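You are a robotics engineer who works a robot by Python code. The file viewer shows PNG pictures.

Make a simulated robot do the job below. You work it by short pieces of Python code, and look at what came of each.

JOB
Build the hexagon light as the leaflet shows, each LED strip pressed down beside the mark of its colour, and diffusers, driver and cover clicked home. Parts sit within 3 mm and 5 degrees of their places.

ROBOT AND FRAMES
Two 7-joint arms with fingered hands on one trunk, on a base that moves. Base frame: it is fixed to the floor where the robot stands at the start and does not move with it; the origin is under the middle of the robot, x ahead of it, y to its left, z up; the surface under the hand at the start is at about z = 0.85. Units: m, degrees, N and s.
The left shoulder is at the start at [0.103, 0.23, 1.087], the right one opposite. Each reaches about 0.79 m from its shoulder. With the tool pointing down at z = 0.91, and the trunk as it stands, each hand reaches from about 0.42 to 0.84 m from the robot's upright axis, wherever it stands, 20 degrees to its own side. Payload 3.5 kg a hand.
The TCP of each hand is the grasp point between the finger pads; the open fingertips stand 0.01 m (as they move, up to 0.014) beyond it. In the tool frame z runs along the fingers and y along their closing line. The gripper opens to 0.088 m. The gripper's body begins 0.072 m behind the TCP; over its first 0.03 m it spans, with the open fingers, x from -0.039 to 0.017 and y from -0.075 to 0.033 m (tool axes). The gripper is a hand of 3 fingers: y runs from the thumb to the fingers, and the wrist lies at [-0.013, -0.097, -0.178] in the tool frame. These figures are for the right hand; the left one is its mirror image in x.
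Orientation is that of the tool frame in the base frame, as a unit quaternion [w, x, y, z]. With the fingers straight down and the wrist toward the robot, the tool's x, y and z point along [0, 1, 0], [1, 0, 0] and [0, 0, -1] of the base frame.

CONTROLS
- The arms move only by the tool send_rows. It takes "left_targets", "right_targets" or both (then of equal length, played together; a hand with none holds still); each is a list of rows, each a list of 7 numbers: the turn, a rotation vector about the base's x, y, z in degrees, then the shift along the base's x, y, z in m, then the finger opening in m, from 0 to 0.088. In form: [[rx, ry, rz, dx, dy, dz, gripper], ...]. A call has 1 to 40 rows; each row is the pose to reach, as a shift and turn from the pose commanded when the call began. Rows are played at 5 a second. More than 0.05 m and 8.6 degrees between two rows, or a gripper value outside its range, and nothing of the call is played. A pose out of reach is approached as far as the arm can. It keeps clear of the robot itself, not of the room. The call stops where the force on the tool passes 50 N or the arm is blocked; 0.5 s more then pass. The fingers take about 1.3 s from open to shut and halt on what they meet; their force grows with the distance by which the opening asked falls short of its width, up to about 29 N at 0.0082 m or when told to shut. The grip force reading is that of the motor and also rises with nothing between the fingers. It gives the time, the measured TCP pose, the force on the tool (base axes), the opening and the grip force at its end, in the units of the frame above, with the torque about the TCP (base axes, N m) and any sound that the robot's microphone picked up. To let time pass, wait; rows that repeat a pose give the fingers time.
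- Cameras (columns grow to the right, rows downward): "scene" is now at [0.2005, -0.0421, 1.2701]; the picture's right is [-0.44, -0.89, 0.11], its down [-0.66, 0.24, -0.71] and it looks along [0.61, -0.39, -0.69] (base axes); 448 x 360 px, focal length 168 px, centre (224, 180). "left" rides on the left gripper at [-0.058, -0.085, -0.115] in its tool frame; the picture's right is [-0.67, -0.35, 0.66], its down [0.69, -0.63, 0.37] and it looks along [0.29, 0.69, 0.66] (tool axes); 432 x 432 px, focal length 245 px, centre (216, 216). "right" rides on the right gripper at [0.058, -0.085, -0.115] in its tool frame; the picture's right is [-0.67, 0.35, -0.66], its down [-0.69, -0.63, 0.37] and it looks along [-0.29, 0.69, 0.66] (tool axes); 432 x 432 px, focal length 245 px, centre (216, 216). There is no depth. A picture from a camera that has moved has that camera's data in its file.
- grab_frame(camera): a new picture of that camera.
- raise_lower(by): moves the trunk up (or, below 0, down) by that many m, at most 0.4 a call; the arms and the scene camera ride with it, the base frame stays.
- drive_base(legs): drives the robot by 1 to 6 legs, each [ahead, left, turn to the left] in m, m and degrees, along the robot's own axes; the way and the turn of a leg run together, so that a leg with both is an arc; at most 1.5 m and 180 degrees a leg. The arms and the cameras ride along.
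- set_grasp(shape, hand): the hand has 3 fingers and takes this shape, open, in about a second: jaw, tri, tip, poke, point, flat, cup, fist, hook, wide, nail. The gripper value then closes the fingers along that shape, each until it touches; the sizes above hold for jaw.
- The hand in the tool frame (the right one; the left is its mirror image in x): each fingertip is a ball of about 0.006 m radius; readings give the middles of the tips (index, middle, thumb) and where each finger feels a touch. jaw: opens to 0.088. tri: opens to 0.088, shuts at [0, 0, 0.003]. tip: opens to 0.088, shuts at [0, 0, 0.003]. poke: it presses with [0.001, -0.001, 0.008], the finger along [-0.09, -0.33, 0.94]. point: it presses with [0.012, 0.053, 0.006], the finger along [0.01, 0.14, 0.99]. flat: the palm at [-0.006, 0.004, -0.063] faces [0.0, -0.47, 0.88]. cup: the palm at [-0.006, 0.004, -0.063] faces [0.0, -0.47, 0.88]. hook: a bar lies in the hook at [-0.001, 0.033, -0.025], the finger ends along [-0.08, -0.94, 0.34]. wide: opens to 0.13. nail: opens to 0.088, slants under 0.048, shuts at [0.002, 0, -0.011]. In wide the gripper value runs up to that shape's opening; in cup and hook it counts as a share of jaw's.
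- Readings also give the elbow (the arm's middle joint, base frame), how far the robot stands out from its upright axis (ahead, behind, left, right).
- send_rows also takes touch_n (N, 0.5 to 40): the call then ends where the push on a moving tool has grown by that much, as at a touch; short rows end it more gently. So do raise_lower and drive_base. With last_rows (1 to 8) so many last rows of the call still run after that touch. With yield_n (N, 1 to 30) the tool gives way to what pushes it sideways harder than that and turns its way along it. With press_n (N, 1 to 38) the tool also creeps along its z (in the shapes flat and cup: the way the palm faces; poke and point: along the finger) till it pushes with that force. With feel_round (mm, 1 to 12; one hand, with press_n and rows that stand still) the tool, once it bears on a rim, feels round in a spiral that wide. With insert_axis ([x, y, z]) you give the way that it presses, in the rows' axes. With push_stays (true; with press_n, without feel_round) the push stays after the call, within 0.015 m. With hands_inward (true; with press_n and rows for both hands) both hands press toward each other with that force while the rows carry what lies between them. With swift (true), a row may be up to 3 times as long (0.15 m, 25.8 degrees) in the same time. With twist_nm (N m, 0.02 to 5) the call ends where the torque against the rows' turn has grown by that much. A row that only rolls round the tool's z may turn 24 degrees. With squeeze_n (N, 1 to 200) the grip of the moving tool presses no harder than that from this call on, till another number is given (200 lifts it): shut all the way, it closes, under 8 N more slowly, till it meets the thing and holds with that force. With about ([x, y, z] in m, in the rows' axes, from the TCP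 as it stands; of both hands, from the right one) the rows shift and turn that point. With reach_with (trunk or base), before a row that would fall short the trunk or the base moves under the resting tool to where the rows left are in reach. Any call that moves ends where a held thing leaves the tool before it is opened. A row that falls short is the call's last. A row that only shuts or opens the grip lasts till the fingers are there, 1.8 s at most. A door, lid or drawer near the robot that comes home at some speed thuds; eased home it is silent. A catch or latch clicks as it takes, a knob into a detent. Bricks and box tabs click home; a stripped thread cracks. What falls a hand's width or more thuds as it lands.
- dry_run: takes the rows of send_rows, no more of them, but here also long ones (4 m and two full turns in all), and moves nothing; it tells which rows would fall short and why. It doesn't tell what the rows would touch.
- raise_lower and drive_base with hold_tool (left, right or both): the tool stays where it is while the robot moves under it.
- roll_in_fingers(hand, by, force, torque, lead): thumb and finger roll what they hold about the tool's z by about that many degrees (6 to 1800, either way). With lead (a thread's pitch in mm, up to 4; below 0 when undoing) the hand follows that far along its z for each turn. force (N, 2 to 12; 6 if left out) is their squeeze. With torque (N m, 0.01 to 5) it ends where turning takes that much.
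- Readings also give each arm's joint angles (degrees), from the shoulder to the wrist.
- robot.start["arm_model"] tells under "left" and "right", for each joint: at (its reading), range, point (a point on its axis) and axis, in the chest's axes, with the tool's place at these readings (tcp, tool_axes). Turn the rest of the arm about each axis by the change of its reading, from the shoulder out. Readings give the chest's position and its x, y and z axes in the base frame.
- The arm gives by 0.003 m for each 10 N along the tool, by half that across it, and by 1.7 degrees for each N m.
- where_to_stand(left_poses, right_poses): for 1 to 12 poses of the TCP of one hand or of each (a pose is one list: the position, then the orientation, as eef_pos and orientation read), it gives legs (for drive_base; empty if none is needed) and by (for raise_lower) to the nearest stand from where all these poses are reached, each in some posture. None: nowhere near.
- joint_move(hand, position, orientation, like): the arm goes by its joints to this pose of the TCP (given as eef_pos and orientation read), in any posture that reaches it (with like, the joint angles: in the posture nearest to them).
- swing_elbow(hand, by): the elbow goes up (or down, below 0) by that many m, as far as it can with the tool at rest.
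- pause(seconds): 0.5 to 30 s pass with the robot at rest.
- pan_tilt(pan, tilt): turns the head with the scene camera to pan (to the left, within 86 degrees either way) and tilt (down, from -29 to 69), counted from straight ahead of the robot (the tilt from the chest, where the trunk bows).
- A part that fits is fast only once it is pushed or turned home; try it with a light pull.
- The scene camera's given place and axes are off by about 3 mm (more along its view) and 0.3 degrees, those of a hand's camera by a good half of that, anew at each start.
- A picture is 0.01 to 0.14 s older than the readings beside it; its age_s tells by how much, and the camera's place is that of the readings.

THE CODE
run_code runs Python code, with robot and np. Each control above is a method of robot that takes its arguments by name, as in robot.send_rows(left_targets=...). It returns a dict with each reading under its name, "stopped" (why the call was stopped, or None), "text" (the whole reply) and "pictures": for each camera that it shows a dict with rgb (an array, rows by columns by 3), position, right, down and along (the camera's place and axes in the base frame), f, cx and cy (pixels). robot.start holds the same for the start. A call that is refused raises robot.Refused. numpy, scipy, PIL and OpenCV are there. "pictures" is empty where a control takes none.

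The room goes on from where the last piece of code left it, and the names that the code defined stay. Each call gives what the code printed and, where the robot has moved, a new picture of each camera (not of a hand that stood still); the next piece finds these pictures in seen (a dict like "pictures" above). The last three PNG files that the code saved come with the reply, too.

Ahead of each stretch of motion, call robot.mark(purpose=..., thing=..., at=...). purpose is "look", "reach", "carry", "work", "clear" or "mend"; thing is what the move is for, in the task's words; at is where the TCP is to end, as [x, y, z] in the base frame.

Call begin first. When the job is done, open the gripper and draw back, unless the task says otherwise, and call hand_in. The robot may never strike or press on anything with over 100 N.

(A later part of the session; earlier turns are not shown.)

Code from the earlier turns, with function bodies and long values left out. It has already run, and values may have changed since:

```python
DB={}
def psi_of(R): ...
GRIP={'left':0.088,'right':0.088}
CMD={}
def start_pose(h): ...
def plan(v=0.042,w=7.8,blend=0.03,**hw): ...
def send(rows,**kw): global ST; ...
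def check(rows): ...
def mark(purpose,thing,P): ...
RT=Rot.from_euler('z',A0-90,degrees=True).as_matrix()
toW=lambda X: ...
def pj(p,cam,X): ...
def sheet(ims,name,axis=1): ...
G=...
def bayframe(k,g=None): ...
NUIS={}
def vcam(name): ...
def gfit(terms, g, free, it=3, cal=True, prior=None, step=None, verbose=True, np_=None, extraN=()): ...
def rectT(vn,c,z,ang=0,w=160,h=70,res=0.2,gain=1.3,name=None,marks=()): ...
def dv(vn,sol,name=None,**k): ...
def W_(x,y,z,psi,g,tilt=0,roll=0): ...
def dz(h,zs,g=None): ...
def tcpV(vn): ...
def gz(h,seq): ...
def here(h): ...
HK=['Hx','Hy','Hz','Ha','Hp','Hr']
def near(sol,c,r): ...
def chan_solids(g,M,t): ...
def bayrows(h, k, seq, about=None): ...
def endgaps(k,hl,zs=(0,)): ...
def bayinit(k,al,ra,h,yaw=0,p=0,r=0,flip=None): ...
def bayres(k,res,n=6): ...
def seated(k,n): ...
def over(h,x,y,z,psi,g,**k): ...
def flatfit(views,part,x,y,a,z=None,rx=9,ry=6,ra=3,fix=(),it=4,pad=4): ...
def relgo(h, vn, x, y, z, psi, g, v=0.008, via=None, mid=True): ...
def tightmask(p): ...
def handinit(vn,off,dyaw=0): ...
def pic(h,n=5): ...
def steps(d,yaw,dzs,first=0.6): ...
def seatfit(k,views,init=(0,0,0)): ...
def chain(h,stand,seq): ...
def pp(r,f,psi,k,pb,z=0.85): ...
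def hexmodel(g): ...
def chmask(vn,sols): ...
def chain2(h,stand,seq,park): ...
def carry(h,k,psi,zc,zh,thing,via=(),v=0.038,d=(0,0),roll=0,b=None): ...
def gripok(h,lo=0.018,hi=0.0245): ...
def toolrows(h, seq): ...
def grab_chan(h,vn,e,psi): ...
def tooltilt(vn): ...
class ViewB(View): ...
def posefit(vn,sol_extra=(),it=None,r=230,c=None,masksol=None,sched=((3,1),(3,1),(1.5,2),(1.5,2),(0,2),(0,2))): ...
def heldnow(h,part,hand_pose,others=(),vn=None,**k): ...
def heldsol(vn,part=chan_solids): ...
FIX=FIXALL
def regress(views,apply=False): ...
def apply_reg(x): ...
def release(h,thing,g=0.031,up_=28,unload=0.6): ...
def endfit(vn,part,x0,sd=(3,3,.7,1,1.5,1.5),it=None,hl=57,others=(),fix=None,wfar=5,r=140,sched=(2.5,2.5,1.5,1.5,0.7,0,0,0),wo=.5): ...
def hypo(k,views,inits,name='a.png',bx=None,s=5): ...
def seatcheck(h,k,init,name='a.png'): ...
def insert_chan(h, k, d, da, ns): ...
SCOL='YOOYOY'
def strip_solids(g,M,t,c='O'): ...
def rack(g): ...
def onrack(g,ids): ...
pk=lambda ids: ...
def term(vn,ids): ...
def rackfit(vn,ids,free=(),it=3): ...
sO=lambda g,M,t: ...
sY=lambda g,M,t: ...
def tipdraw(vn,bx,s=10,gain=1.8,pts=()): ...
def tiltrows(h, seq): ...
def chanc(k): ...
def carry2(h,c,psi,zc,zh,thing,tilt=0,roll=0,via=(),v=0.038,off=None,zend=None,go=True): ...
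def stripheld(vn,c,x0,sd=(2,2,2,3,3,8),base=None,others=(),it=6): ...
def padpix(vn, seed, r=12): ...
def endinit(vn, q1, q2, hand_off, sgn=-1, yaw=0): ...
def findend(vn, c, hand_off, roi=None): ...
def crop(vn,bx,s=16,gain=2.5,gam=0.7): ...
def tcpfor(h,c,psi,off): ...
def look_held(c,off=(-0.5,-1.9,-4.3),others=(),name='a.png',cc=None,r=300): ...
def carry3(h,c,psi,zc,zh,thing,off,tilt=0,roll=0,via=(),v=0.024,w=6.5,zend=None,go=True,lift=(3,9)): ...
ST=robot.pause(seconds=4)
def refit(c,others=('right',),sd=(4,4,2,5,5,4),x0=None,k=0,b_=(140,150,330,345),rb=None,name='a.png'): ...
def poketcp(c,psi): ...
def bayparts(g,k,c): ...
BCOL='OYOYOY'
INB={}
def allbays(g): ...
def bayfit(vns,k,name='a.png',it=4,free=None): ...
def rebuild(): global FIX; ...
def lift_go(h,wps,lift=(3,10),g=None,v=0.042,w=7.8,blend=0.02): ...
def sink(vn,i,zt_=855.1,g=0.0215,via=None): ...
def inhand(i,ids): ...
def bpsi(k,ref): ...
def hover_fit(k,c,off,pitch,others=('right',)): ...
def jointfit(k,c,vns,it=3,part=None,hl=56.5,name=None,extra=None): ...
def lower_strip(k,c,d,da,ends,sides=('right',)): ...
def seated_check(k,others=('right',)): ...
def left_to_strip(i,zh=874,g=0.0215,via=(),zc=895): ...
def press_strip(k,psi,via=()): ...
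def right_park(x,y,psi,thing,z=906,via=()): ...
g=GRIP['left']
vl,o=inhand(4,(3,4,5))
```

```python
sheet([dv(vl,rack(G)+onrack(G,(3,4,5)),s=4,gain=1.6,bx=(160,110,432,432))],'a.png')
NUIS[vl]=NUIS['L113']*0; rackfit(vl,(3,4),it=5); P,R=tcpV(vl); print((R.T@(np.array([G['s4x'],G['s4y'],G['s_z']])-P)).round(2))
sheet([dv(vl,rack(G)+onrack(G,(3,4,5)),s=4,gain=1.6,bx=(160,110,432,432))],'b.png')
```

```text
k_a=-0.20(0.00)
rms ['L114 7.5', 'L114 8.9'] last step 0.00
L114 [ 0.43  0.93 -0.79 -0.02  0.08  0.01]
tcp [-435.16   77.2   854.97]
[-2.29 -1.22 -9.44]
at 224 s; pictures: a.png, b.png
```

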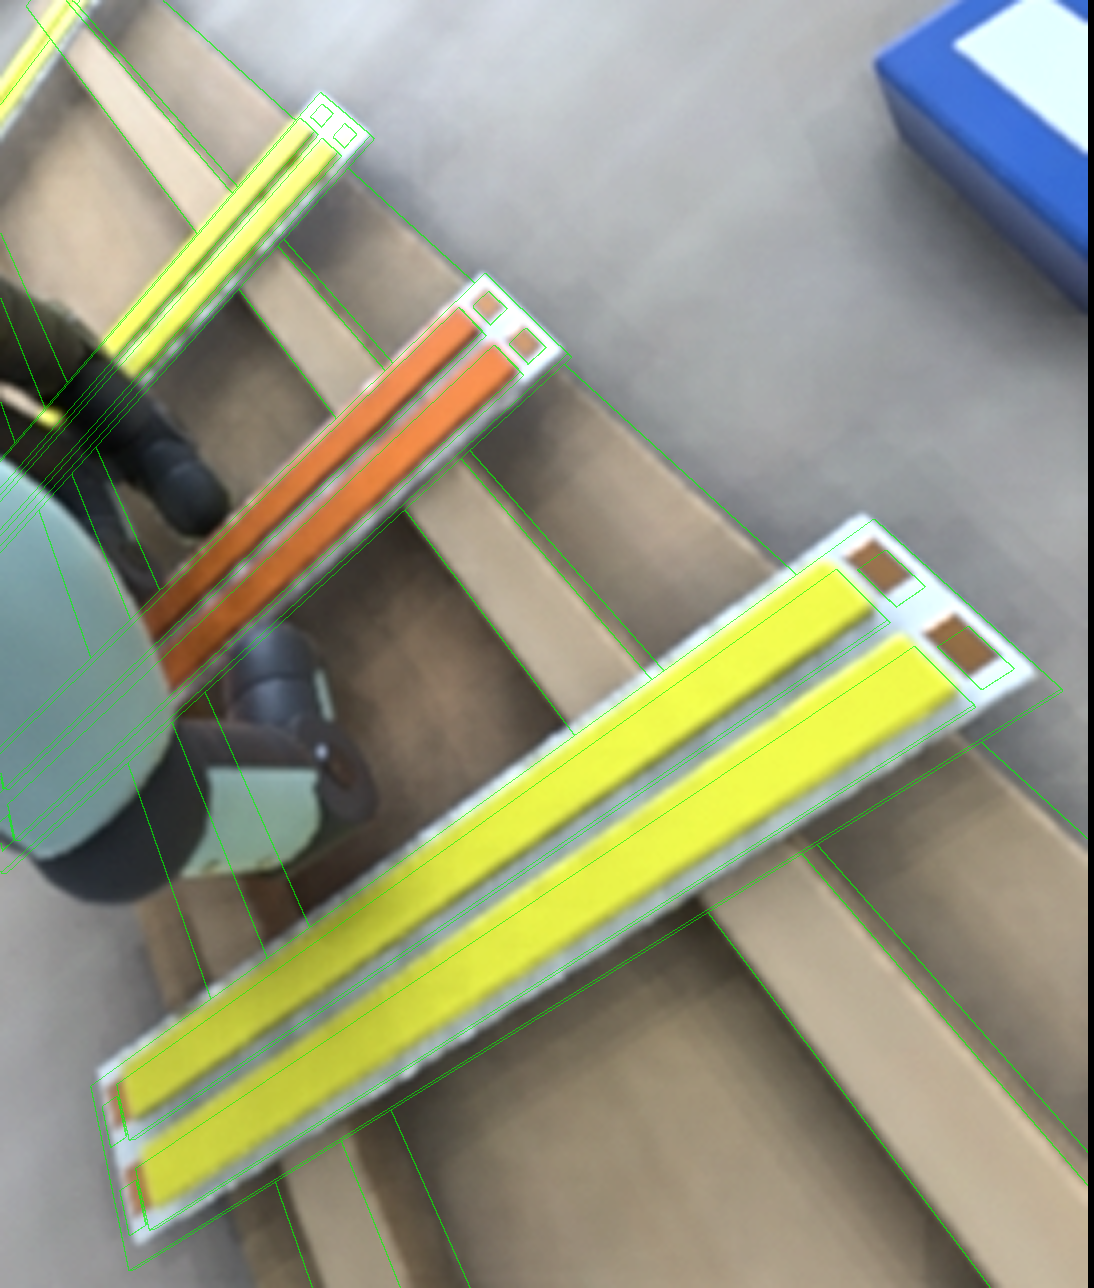

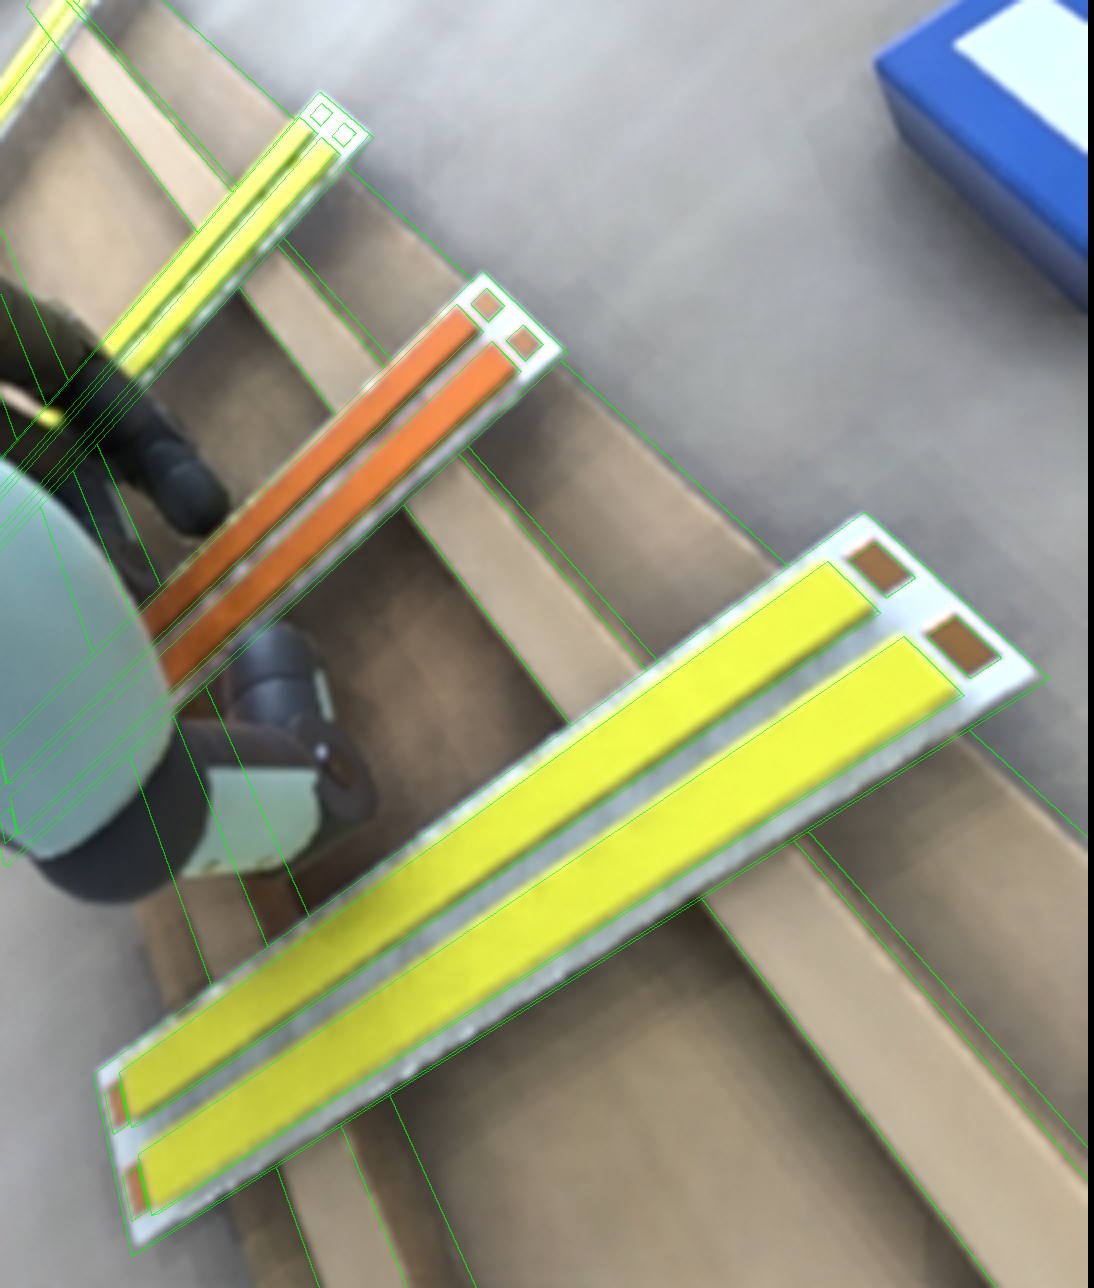

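```python
rackfit(vl,(3,4,5),it=4); P,R=tcpV(vl); o=(R.T@(np.array([G['s4x'],G['s4y'],G['s_z']])-P)); print(o.round(2))
if -9.7<o[2]<-8.2:
    send(gz('left',[(0,0.0)]),squeeze_n=1.5); print(ST['left_fingertips'])
    v0=vl; vl=pic('left'); NUIS[vl]=NUIS[v0].copy(); rackfit(vl,(3,5),it=3)
    sol=stripheld(vl,'O',[G['s4x'],G['s4y'],G['s_z'],G['s4a']-180,0,0],base=rack(G),sd=(1.5,1.5,1,3,2,4)); print([round(float(G[k]),2) for k in HK])
```

```text
k_a=-0.20(0.00)
rms ['L114 6.3', 'L114 8.9'] last step 0.00
L114 [ 0.18  0.93 -1.41 -0.06  0.11  0.04]
tcp [-435.61   77.23  855.47]
[-2.3  -0.78 -8.94]
left cam [-433.7   77.2  855.4] rd [-433.9   77.3  855.6] psi -92.34 zax [ 0.27 -0.06] w 0.0173 ff 1.4 F [0.2 0.3 0.8] Tq [-0.03  0.03  0.  ] q [74, 57, -34, 40, 146, -124, -51] stop None t 225.3
    {'left_mean force': [-0.19, -0.07, 0.1], 'left_touch': [[-0.0024, 0.0095, -0.0111], None, [-0.0027, -0.0104, -0.0113]], 'right_mean force': [-0.06, -0.02, 0.03]}
[[-0.0023, 0.0134, -0.0096], [0.0073, -0.0034, -0.041], [-0.0024, -0.016, -0.0124]]
k_a=-0.20(0.00)
rms ['L115 6.1', 'L115 9.0'] last step 0.00
L115 [ 0.1   0.93 -1.39 -0.07  0.13  0.04]
tcp [-435.54   77.35  855.7 ]
   in hand [-2.41 -1.45 -8.98] yaw -0.11 last [-0.06  0.01  0.08  0.16  0.2   0.03] sd [0.21 0.1  0.24 0.46 0.59 0.66]
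[-437.1, 75.01, 864.68, -92.48, 0.35, 0.36]
at 225 s; pictures: scene, left
```

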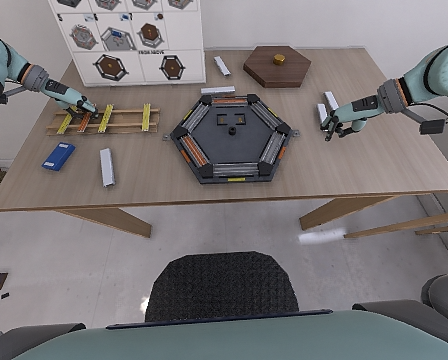

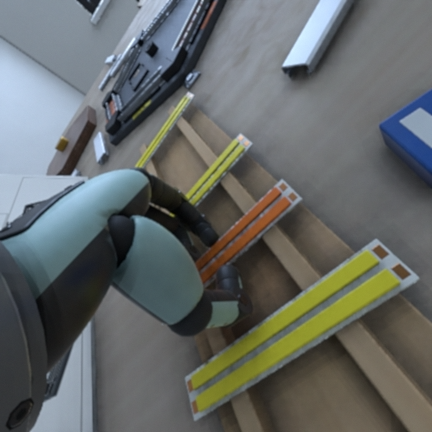

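```python
ONR=[0,3,5]; SOFF=np.array([-2.3,-1.3,-8.4]); c,a=chanc(2); psi=bpsi(2,-120)+0.5
_send=send
def carry_strip(k,ref,off,thing,via=(),v=0.042,roll=10,zc=886):
    c,a=chanc(k); psi=bpsi(k,ref)+0.5; h='left'; P,a0=here(h); R0=start_pose(h)[1]; lift=(2,6,12)
    Rf=RT.T@W_(0,0,0,psi,0,0,roll)[1]; o=Rf@np.array(off,float); x,y=c[0]-o[0],c[1]-o[1]
    CMD[h]=(toW(P+[0,0,lift[-1]]),R0)
    try: rows=plan(v=v,w=7.2,blend=0.014,**{h:[(toW([P[0],P[1],zc-2]),R0,0)]+list(via)+[W_(x,y,zc,psi,0,0,roll),W_(x,y,878,psi,0,0,roll)]})
    finally: CMD.pop(h)
    R_=np.array(rows[h+'_targets']); R_[:,5]+=lift[-1]/1000; mid=R_[-1]*.72+R_[-2]*.28; last=R_[-1].copy(); last[5]-=.001
    rows={h+'_targets':dz(h,list(lift))[h+'_targets']+R_[:-1].tolist()+[mid.tolist(),last.tolist()]}; o=check(rows)
    if 'every row' not in o['text']: return False
    mark('carry',thing,toW([x,y,868])); send(rows,squeeze_n=1.2); print(ST['left_fingertips']); return ST['stopped'] is None
if carry_strip(2,-120,SOFF,'orange LED strip'):
    vl,d,da=hover_fit(2,'O',SOFF,8); VL=vl; vr='R%d'%(int(vl[1:])+1)
    d,da,ends=jointfit(2,'O',[vl,vr],name='a.png')
```

```text
20 rows; every row is in reach
left cam [107.6 -64.2 877.1] rd [107.7 -62.8 876.1] psi -119.95 zax [4.83 8.67] w 0.0158 ff 1.2 F [-0.5 -0.   0.7] Tq [ 0.01 -0.03  0.  ] q [86, 13, -50, 79, 112, -90, -22] stop None t 230.4
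    {'left_touch': [[-0.0018, 0.0088, -0.0102], None, [-0.0018, -0.0092, -0.0124]]}
[[-0.0024, 0.0142, -0.0102], [0.0067, -0.0029, -0.042], [-0.0019, -0.0151, -0.012]]
search 0.85 [ 107.3  -62.8  886.4 -119.9    9.     0. ]
L117 ['R118'] tcp [108.89 -62.78 877.96]
   in hand [-1.95 -0.66 -7.96] yaw -0.42 last [-0.14 -0.2  -0.04 -0.04  0.02 -0.2 ] sd [0.15 0.14 0.14 0.16 0.13 0.69]
bay 2 along 1.35 radial 0.98 above plate 24.61 yaw -0.09 pitch 8.00 roll -3.91
   ends (along,radial,height): [[-54.6, 1.07, 32.47], [57.3, 0.9, 16.75]]
   channel at [-0.7, 0.68, -0.17]
  channel [-0.31, 1.23, -0.23] | part vs channel [ 1.64 -0.14 24.53] yaw 0.20 pitch 7.98 roll -3.72 near [57.59  0.06 16.68] far [-54.32  -0.34  32.37] | in hand [-2.   -0.65 -7.89]
at 230 s; pictures: scene, left, a.png
```

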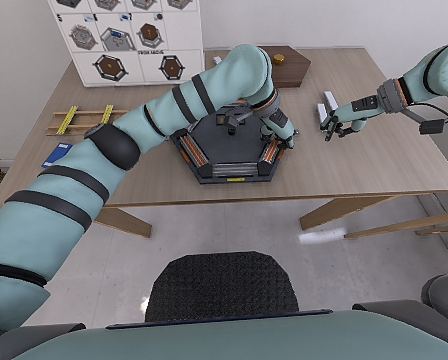

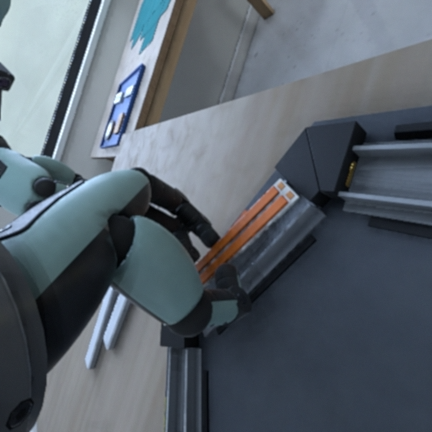

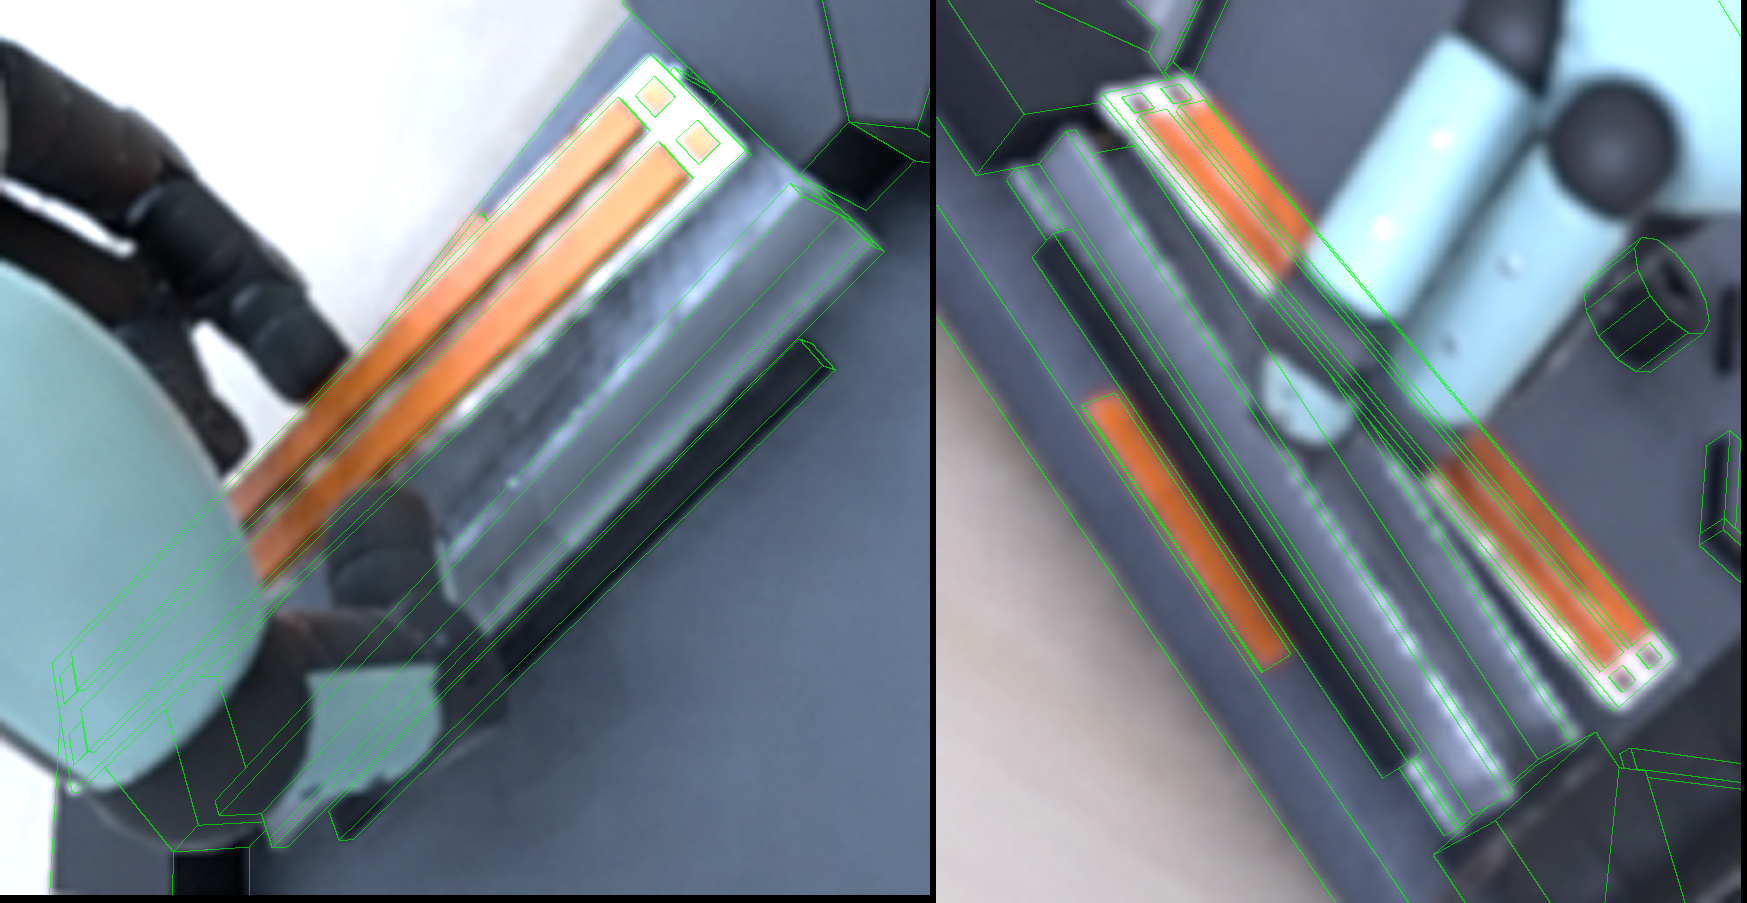

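```python
def lower_strip(k,c,d,da,ends):
    ns=np.sign(ends[0][0]); al=ns*56.6-(ends[0][0]+G['b%dx'%k]); r=-d[1]
    P,R=tcpV(VL); zn=min((P+R@np.array([x,0,-4.2]))[2] for x in (-5.5,2)); dzz=G['zp']+G['c_wh']+1.4-zn
    print('  shift %.2f %.2f %.2f yaw %.2f'%(al,r,dzz,-da))
    send(bayrows('left',k,[(al*.7,r*.7,dzz*.3,-da*.7),(al,r,dzz*.65,-da),(al,r,dzz*.88,-da),(al,r,dzz,-da)]))
    M,_=bayframe(k); x=np.array([G[q] for q in HK]); x[:3]+=M@[al,r,dzz]; x[3]-=da; return list(x)
def low_fit(k,c,x0):
    global VL
    vl,d,da=refit(c,x0=x0,k=k,sd=(1.5,1.5,1.5,3,3,4),b_=(150,160,340,350)); VL=vl
    return jointfit(k,c,[vl,'R%d'%(int(vl[1:])+1)],it=2,name='a.png')
x0=lower_strip(2,'O',d,da,ends); print(ST['left_fingertips']); d,da,ends=low_fit(2,'O',x0)
```

```text
shift -0.68 0.14 -8.78 yaw -0.20
left cam [109.7 -62.  868.8] rd [108.6 -60.6 868.5] psi -119.98 zax [4.82 8.63] w 0.0161 ff 1.8 F [ 0.5 -0.1  2.5] Tq [-0.04  0.04 -0.01] q [85, 13, -51, 78, 111, -89, -24] stop None t 231.5
    {'left_touch': [[-0.0042, 0.0108, -0.0063], None, [-0.0032, -0.0104, -0.0126]]}
[[-0.0019, 0.0133, -0.0105], [0.0067, -0.0029, -0.042], [-0.0019, -0.0151, -0.012]]
L119 ['R120'] tcp [109.4  -61.56 869.24]
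   in hand [-2.05 -0.88 -8.45] yaw -0.75 last [ 0.01  0.01 -0.03  0.02 -0.02  0.03] sd [0.15 0.15 0.16 0.16 0.16 0.66]
bay 2 along 0.21 radial 0.59 above plate 16.37 yaw -0.54 pitch 7.93 roll -2.54
   ends (along,radial,height): [[-55.74, 1.11, 24.16], [56.17, 0.06, 8.57]]
   channel at [-0.31, 1.23, -0.23]
  channel [0.19, 1.24, -0.07] | part vs channel [ 0.   -0.57 16.21] yaw -0.53 pitch 7.84 roll -2.47 near [55.97 -1.08  8.5 ] far [-55.97  -0.05  23.92] | in hand [-2.07 -0.73 -8.28]
at 231 s; pictures: scene, left, a.png
```

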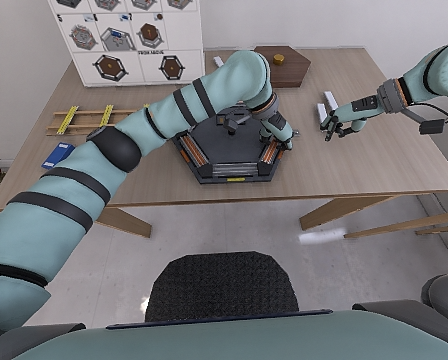

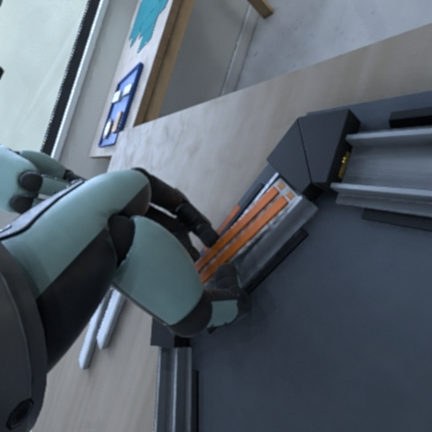

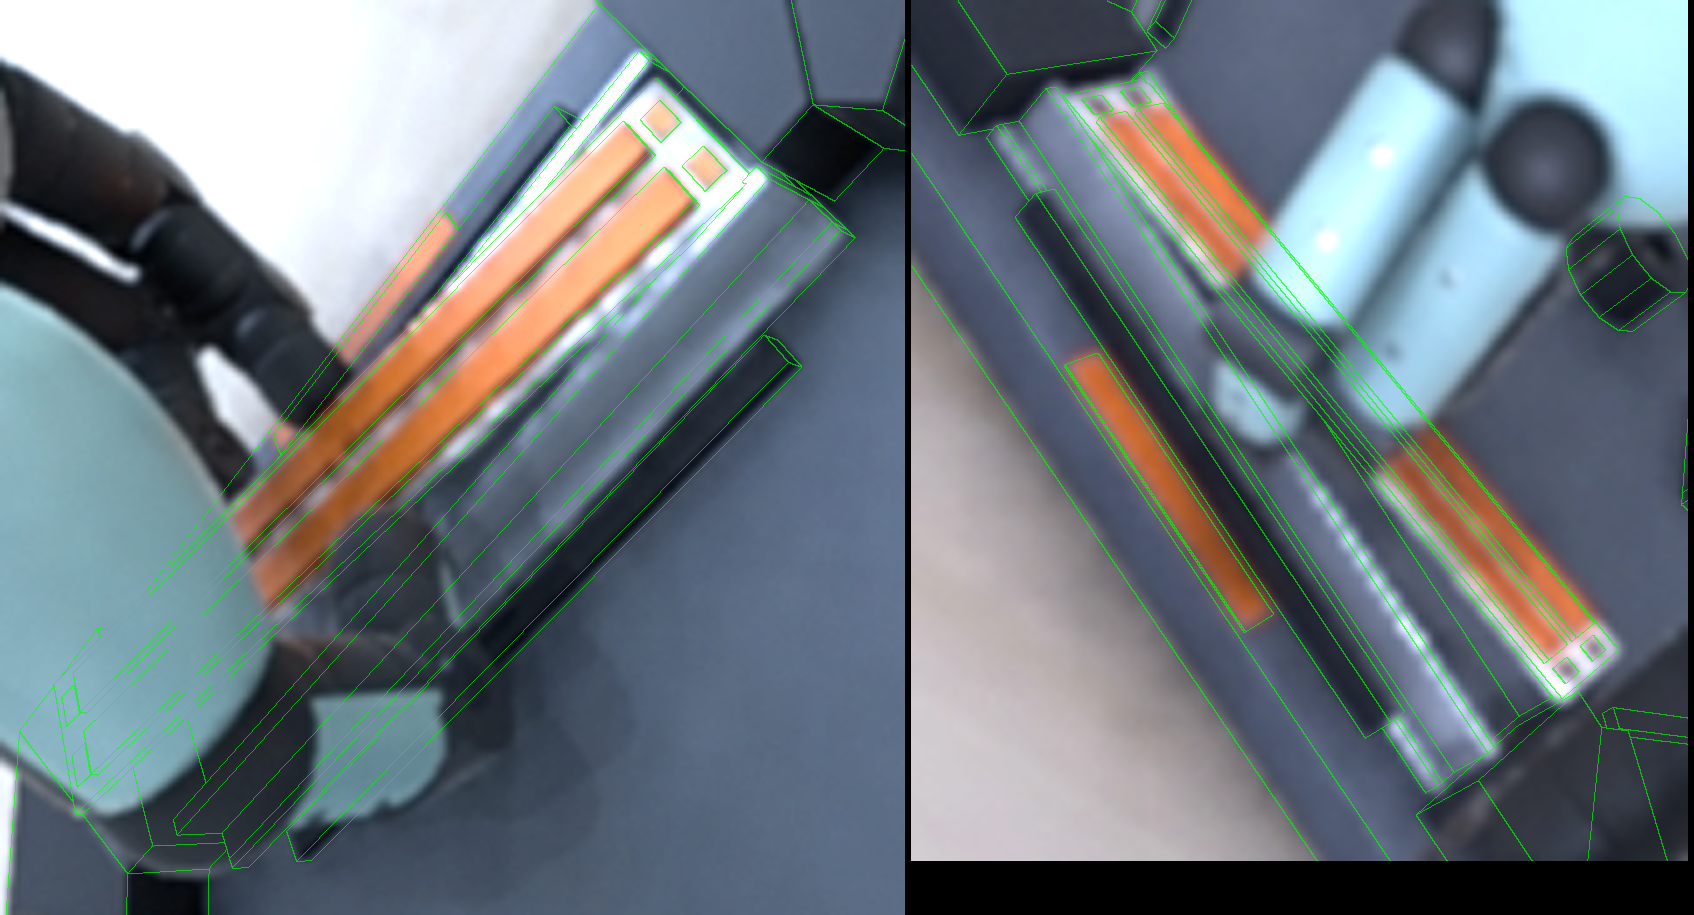

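```python
def let_go(k,d,da):
    r=float(np.clip(-d[1],-1,1)); y=float(np.clip(-da,-.6,.6))
    send(bayrows('left',k,[(0,r,0.3,y,0),(0,r,0.6,y,0.0215)])); seated_check(k)
def bayfit(vns,k,name='a.png',it=4,free=None):
    m='t%d'%k; n='b%d'%k
    for q in 'xyaz': G.setdefault(m+q,0.)
    INB[k]=True; keys=[n+'x',n+'y',n+'a',m+'x',m+'y',m+'a',m+'z']; c=chanc(k)[0]; terms=[]
    for vn in vns:
        terms.append((vn,lambda g:near(hexmodel(g),c,150)+bayparts(g,k,BCOL[k]),keys,dict(focus=lambda g:bayparts(g,k,BCOL[k]),pad=4)))
        terms.append((vn,lambda g:near(hexmodel(g)+allbays(g),c,230),[],dict(pad=4)))
    gfit(terms,G,free or keys,it=it,cal=False,prior={m+'z':(0,1.),m+'y':(0,.7),m+'a':(0,.5)},np_=np.array([1.,1,1,.08,.08,.08]),step={n+'a':.3,m+'a':.3},verbose=1)
    ims=[]
    for vn in vns:
        sol=near(hexmodel(G),c,150)+bayparts(G,k,BCOL[k]); q=np.vstack([pj(DB[vn],vcam(vn),s['V'])[0] for s in bayparts(G,k,BCOL[k])]); b=np.r_[q.min(0)-12,q.max(0)+12].astype(int).clip(0,432); s=int(min(8,900/max(b[2]-b[0],b[3]-b[1])))
        ims+=([dv(vn,sol,s=s,gain=1.8,bx=tuple(b),plain=True)] if len(vns)==1 else [])+[dv(vn,sol,s=s,gain=1.8,bx=tuple(b))]
    sheet(ims,name)
let_go(2,d,da)
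```

```text
left cam [109.7 -61.1 868.5] rd [109.  -63.  868.8] psi -119.87 zax [4.78 8.69] w 0.0215 ff 0.1 F [-0.9 -1.1  0.4] Tq [0.01 0.   0.01] q [85, 13, -51, 79, 111, -89, -23] stop None t 232.7
b2x=0.17(0.10) b2y=1.42(0.04) b2a=-0.15(0.05) t2x=-0.36(0.15) t2y=-0.42(0.15) t2a=-0.40(0.14) t2z=1.32(0.15)
rms ['L121 7.9', 'L121 2.3', 'R122 5.2', 'R122 3.8'] last step 0.13
at 233 s; pictures: scene, left, a.png
```

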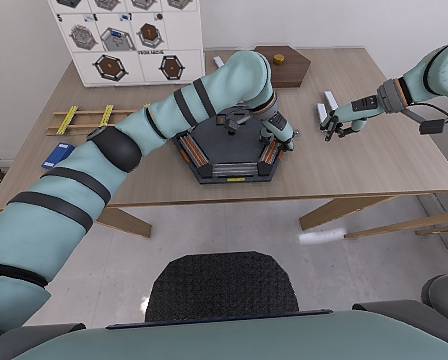

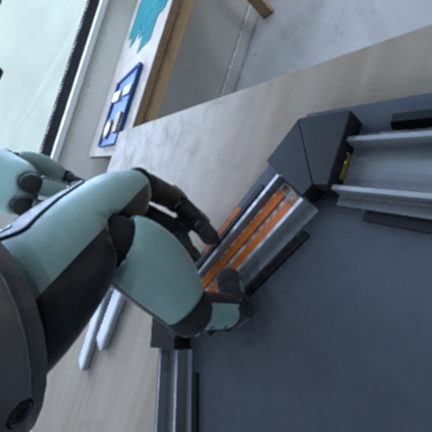

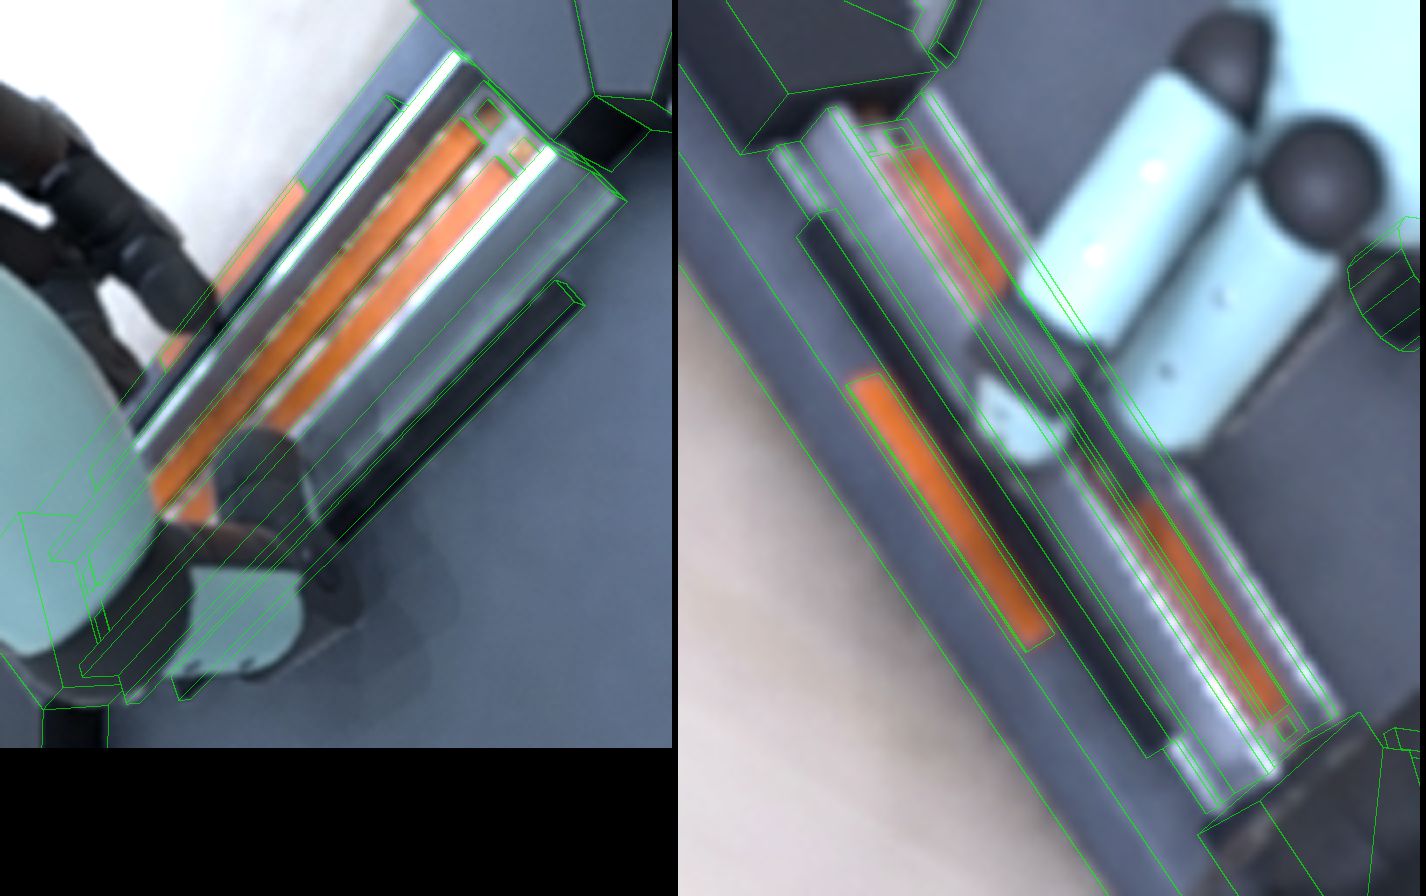

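```python
if left_to_strip(0,zh=872): press_strip(2,75)
```

```text
14 rows; every row is in reach
left cam [-260.8   72.   871.7] rd [-261.2   71.8  872.4] psi -83.92 zax [ 0.13 -0.02] w 0.0222 ff 0.1 F [ 0.6 -0.4 -0.1] Tq [ 0.   -0.01  0.01] q [70, 54, -36, 75, 130, -98, -25] stop None t 236.5
5 rows; every row is in reach
right cam [110.5 -65.5 879.5] rd [111.3 -62.9 880. ] psi 75.08 zax [0.18 0.07] w 0.0 ff 0.1 F [-0.3  0.9  0.7] Tq [ 0.02  0.05 -0.01] q [67, 76, -48, 120, 117, -67, -1] stop None t 238.0
   off -2.6 -0.2 z 880.8
right cam [106.5 -64.9 877.1] rd [105.3 -63.4 875.3] psi 75.07 zax [0.05 0.04] w 0.0 ff 0.1 F [0.5 0.2 1.9] Tq [ 0.02 -0.    0.01] q [67, 75, -49, 120, 116, -67, 0] stop stopped in row 6 (right hand): the force on the tool changed by as much as was asked; the commanded pose now lies on the row's line, as far along as the tool got t 239.6
    {'right_touch': [[0.0035, 0.0024, 0.0093], None, None], 'heard': 'snap', 'stopped in row 6 (right hand)': "the force on the tool changed by as much as was asked; the commanded pose now lies on the row's line, as far along as the tool got"}
at 240 s; pictures: scene, right, left
```

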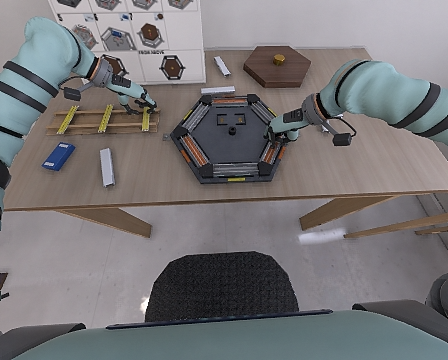

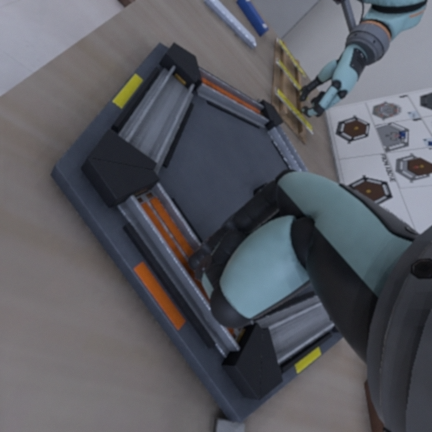

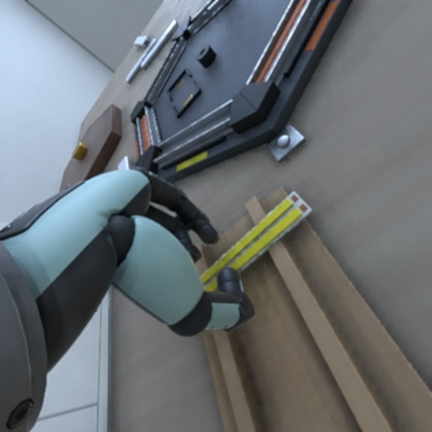

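```python
G['t2z']=0.3; rebuild()
right_park(155,-105,75,'orange LED strip')
def rack_look(i,ids,refind=True):
    global FIX
    vl=pic('left'); F0=FIX
    FIX=F0+rack(G)+onrack(G,[j for j in ids if j!=i or not refind])
    try: posefit(vl,onrack(G,[i]) if refind else (),c=np.array([-150,30,865.]),r=420)
    finally: FIX=F0
    if refind:
        e,sol=flatfit([vl],sY,G['s%dx'%i],G['s%dy'%i],G['s%da'%i],z=G['s_z'],rx=3,ry=4,ra=4,fix=rack(G)); G['s%dx'%i],G['s%dy'%i],G['s%da'%i]=e
    rackfit(vl,ids,free=pk((i,)) if refind else (),it=4); P,R=tcpV(vl)
    o=R.T@(np.array([G['s%dx'%i],G['s%dy'%i],G['s_z']])-P); print(vl,'strip in hand',o.round(2),'yaw %.2f'%((G['s%da'%i]-psi_of(RT@R)+90)%180-90)); return vl,o
vl,o=rack_look(0,(0,))
mark('reach','yellow LED strip',toW([G['s0x'],G['s0y'],855.5]))
sink(vl,0,zt_=855.9,g=0.0215,via=863); vl,o=rack_look(0,(0,),refind=False)
sheet([dv(vl,rack(G)+onrack(G,(0,)),s=4,gain=1.6,bx=(160,110,432,432))],'a.png')
```

```text
4 rows; every row is in reach
right cam [ 154.6 -104.4  905.3] rd [ 154.8 -104.3  905.3] psi 74.99 zax [0.01 0.17] w 0.0 ff 0.1 F [0.5 0.3 0.2] Tq [-0.02 -0.04 -0.01] q [61, 90, -42, 128, 126, -64, -8] stop None t 240.9
fit [-259.79   69.85   95.09] last [-0. -0.  0.] rms [6.7]
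s0x=-259.98(0.07) s0y=69.87(0.07) s0a=95.09(0.08)
rms ['L124 6.8', 'L124 6.1'] last step 0.04
L124 [-2.49  0.53 -1.37 -0.02  0.04 -0.04]
tcp [-261.55   71.33  873.75]
L124 strip in hand [-1.61  1.41  9.34] yaw -0.91
left cam [-258.    71.   855.9] rd [-259.2   72.   855. ] psi -85.02 zax [ 0.06 -0.16] w 0.0222 ff 0.0 F [ 0.2  0.5 -0.2] Tq [-0.01  0.03  0.  ] q [69, 53, -36, 74, 129, -98, -27] stop None t 242.3
k_a=-0.20(0.00)
rms ['L125 7.0', 'L125 6.7'] last step 0.00
L125 [-0.55  0.76 -0.22 -0.01  0.09  0.05]
tcp [-258.65   71.69  855.99]
L125 strip in hand [-1.73 -1.48 -8.42] yaw 0.16
at 242 s; pictures: scene, right, left, a.png
```

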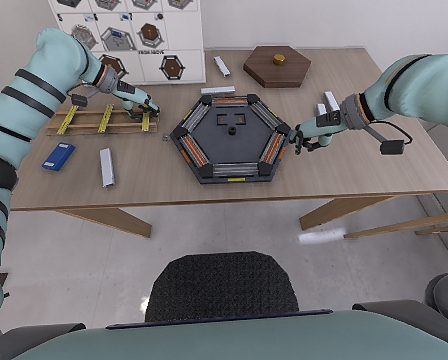

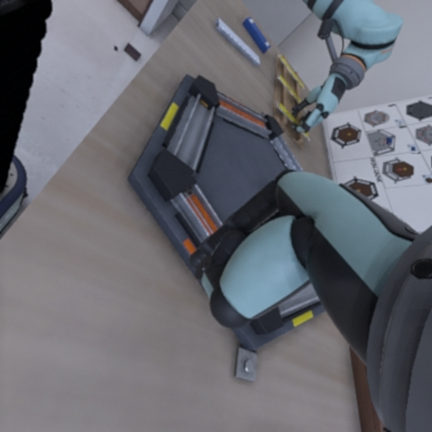

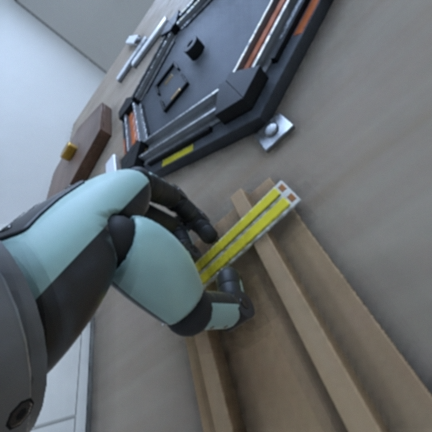

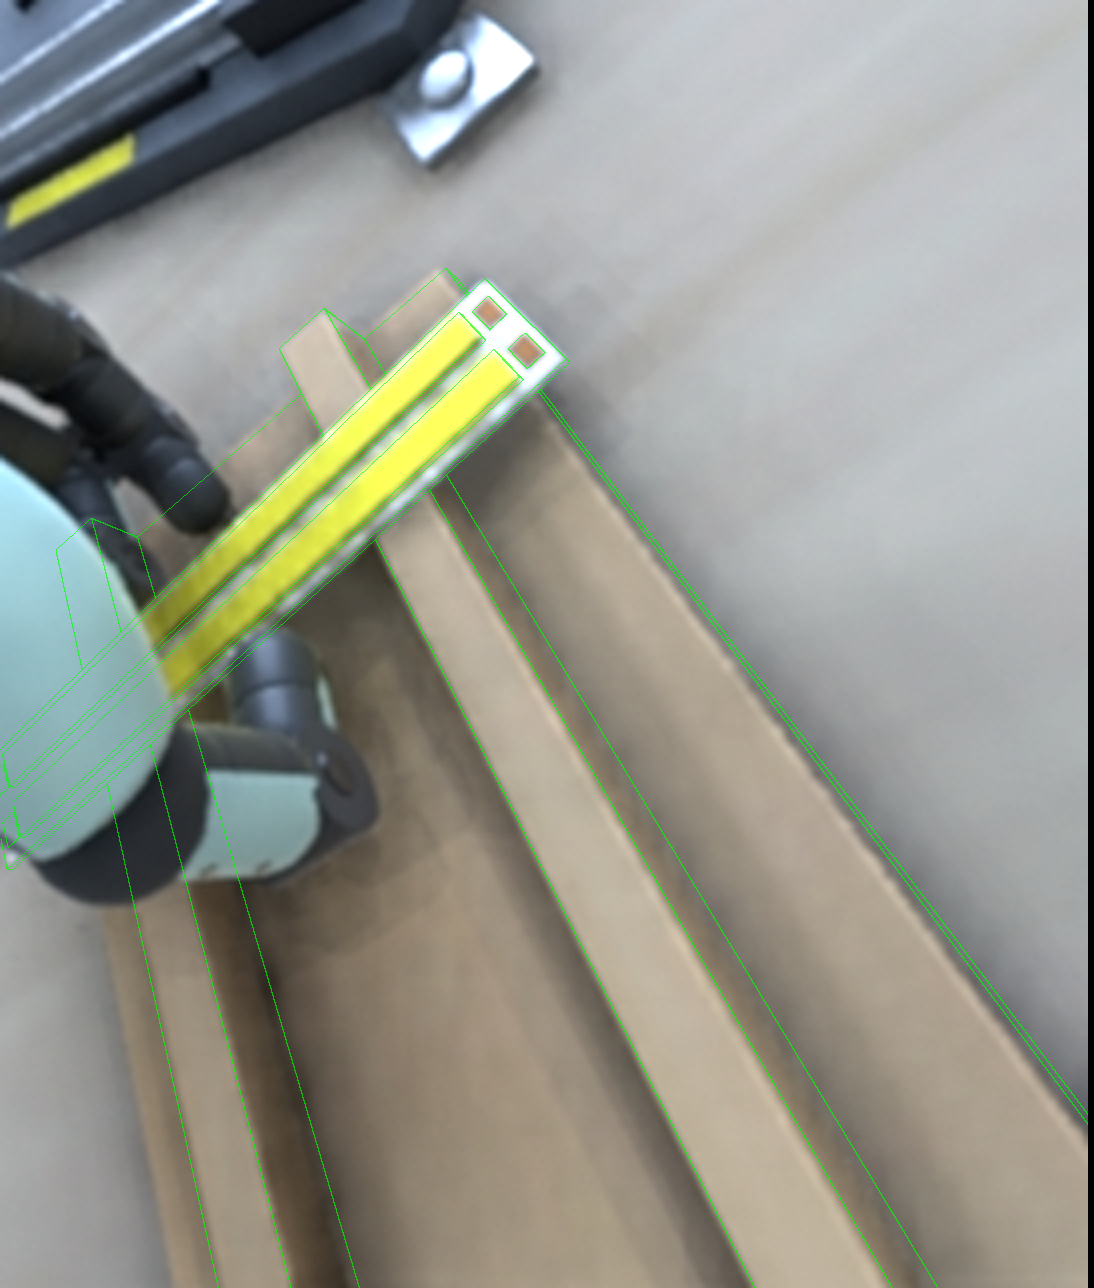

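```python
def close_strip(i,o,ids):
    global vl
    dzz=float(np.clip(-9.1-o[2],-2,2)); dzz=0 if abs(dzz)<0.35 else dzz
    send(toolrows('left',([(0,0,dzz,0.0185)] if dzz else [])+[(0,0,dzz,0.0)]),squeeze_n=1.5); print(ST['left_fingertips'])
    vl=pic('left'); P,R=tcpV(vl); x=P+R@np.array([o[0],-1.6,-9.0]); posefit(vl,onrack(G,[i]),c=np.array([-150,30,865.]),r=420); P,R=tcpV(vl); x=P+R@np.array([o[0],-1.6,-9.0])
    sol=stripheld(vl,SCOL[i],[*x,G['s%da'%i]-180,0,0],base=[],sd=(1.5,1.5,1,3,1,4)); q=R.T@(np.array([G['Hx'],G['Hy'],G['Hz']])-P)
    m=.8*q[1]-.59*q[2]; print('  seat metric %.2f (good 3.6 to 4.3)'%m,'roll %.1f'%G['Hr']); return q,m
q,m=close_strip(0,o,(0,))
if 3.4<m<4.5 and ST['left_width']>0.015:
    SOFF=np.array([q[0],-1.0,-8.2]); ONR=[3,5]
    if carry_strip(3,0,SOFF,'yellow LED strip',v=0.036):
        vl,d,da=hover_fit(3,'Y',SOFF,8); VL=vl; vr='R%d'%(int(vl[1:])+1)
        d,da,ends=jointfit(3,'Y',[vl,vr],name='a.png')
```

```text
left cam [-258.6   71.7  854.6] rd [-259.3   71.3  854.4] psi -84.98 zax [ 0.08 -0.08] w 0.0171 ff 1.3 F [-0.7  1.1  0.1] Tq [ 0.    0.   -0.01] q [69, 53, -36, 74, 129, -98, -27] stop None t 243.7
    {'left_touch': [[-0.0028, 0.0079, -0.0107], None, [-0.0018, -0.0104, -0.0123]]}
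[[-0.0018, 0.0137, -0.011], [0.0063, -0.0033, -0.0408], [-0.002, -0.0162, -0.0115]]
   in hand [-1.84 -1.87 -9.28] yaw -0.81 last [ 0.02  0.   -0.02 -0.   -0.01  0.02] sd [0.22 0.12 0.26 0.46 0.57 0.67]
  seat metric 3.98 (good 3.6 to 4.3) roll -1.7
18 rows; every row is in reach
left cam [  -5.  -125.   877.3] rd [  -4.3 -125.   877.9] psi -0.07 zax [-10.28   0.08] w 0.0157 ff 1.4 F [-0.5  0.1  0.1] Tq [0.01 0.01 0.  ] q [112, 23, -84, 118, 110, -129, 160] stop None t 247.9
    {'left_touch': [[-0.0021, 0.009, -0.0098], None, [-0.0016, -0.0092, -0.0104]]}
[[-0.0021, 0.0133, -0.0098], [0.007, -0.0034, -0.0416], [-0.0018, -0.0149, -0.0106]]
search 0.97 [  -1.3 -126.4  886.1   -0.2    9.     0. ]
L128 ['R129'] tcp [  -4.59 -125.43  878.39]
   in hand [-2.02 -1.12 -7.77] yaw -0.74 last [ 0.02  0.02 -0.   -0.06 -0.01 -0.19] sd [0.09 0.14 0.18 0.18 0.24 0.65]
bay 3 along -0.17 radial 1.12 above plate 24.81 yaw -0.72 pitch 7.98 roll -0.15
   ends (along,radial,height): [[55.78, 0.41, 32.66], [-56.12, 1.83, 16.97]]
   channel at [-0.14, 0.23, -0.25]
  channel [-0.62, 0.38, 0.22] | part vs channel [ 0.46  0.86 24.91] yaw -0.68 pitch 8.24 roll 0.12 near [-55.45   1.53  16.81] far [56.38  0.19 33.01] | in hand [-1.97 -1.17 -7.78]
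at 248 s; pictures: scene, left, a.png
```

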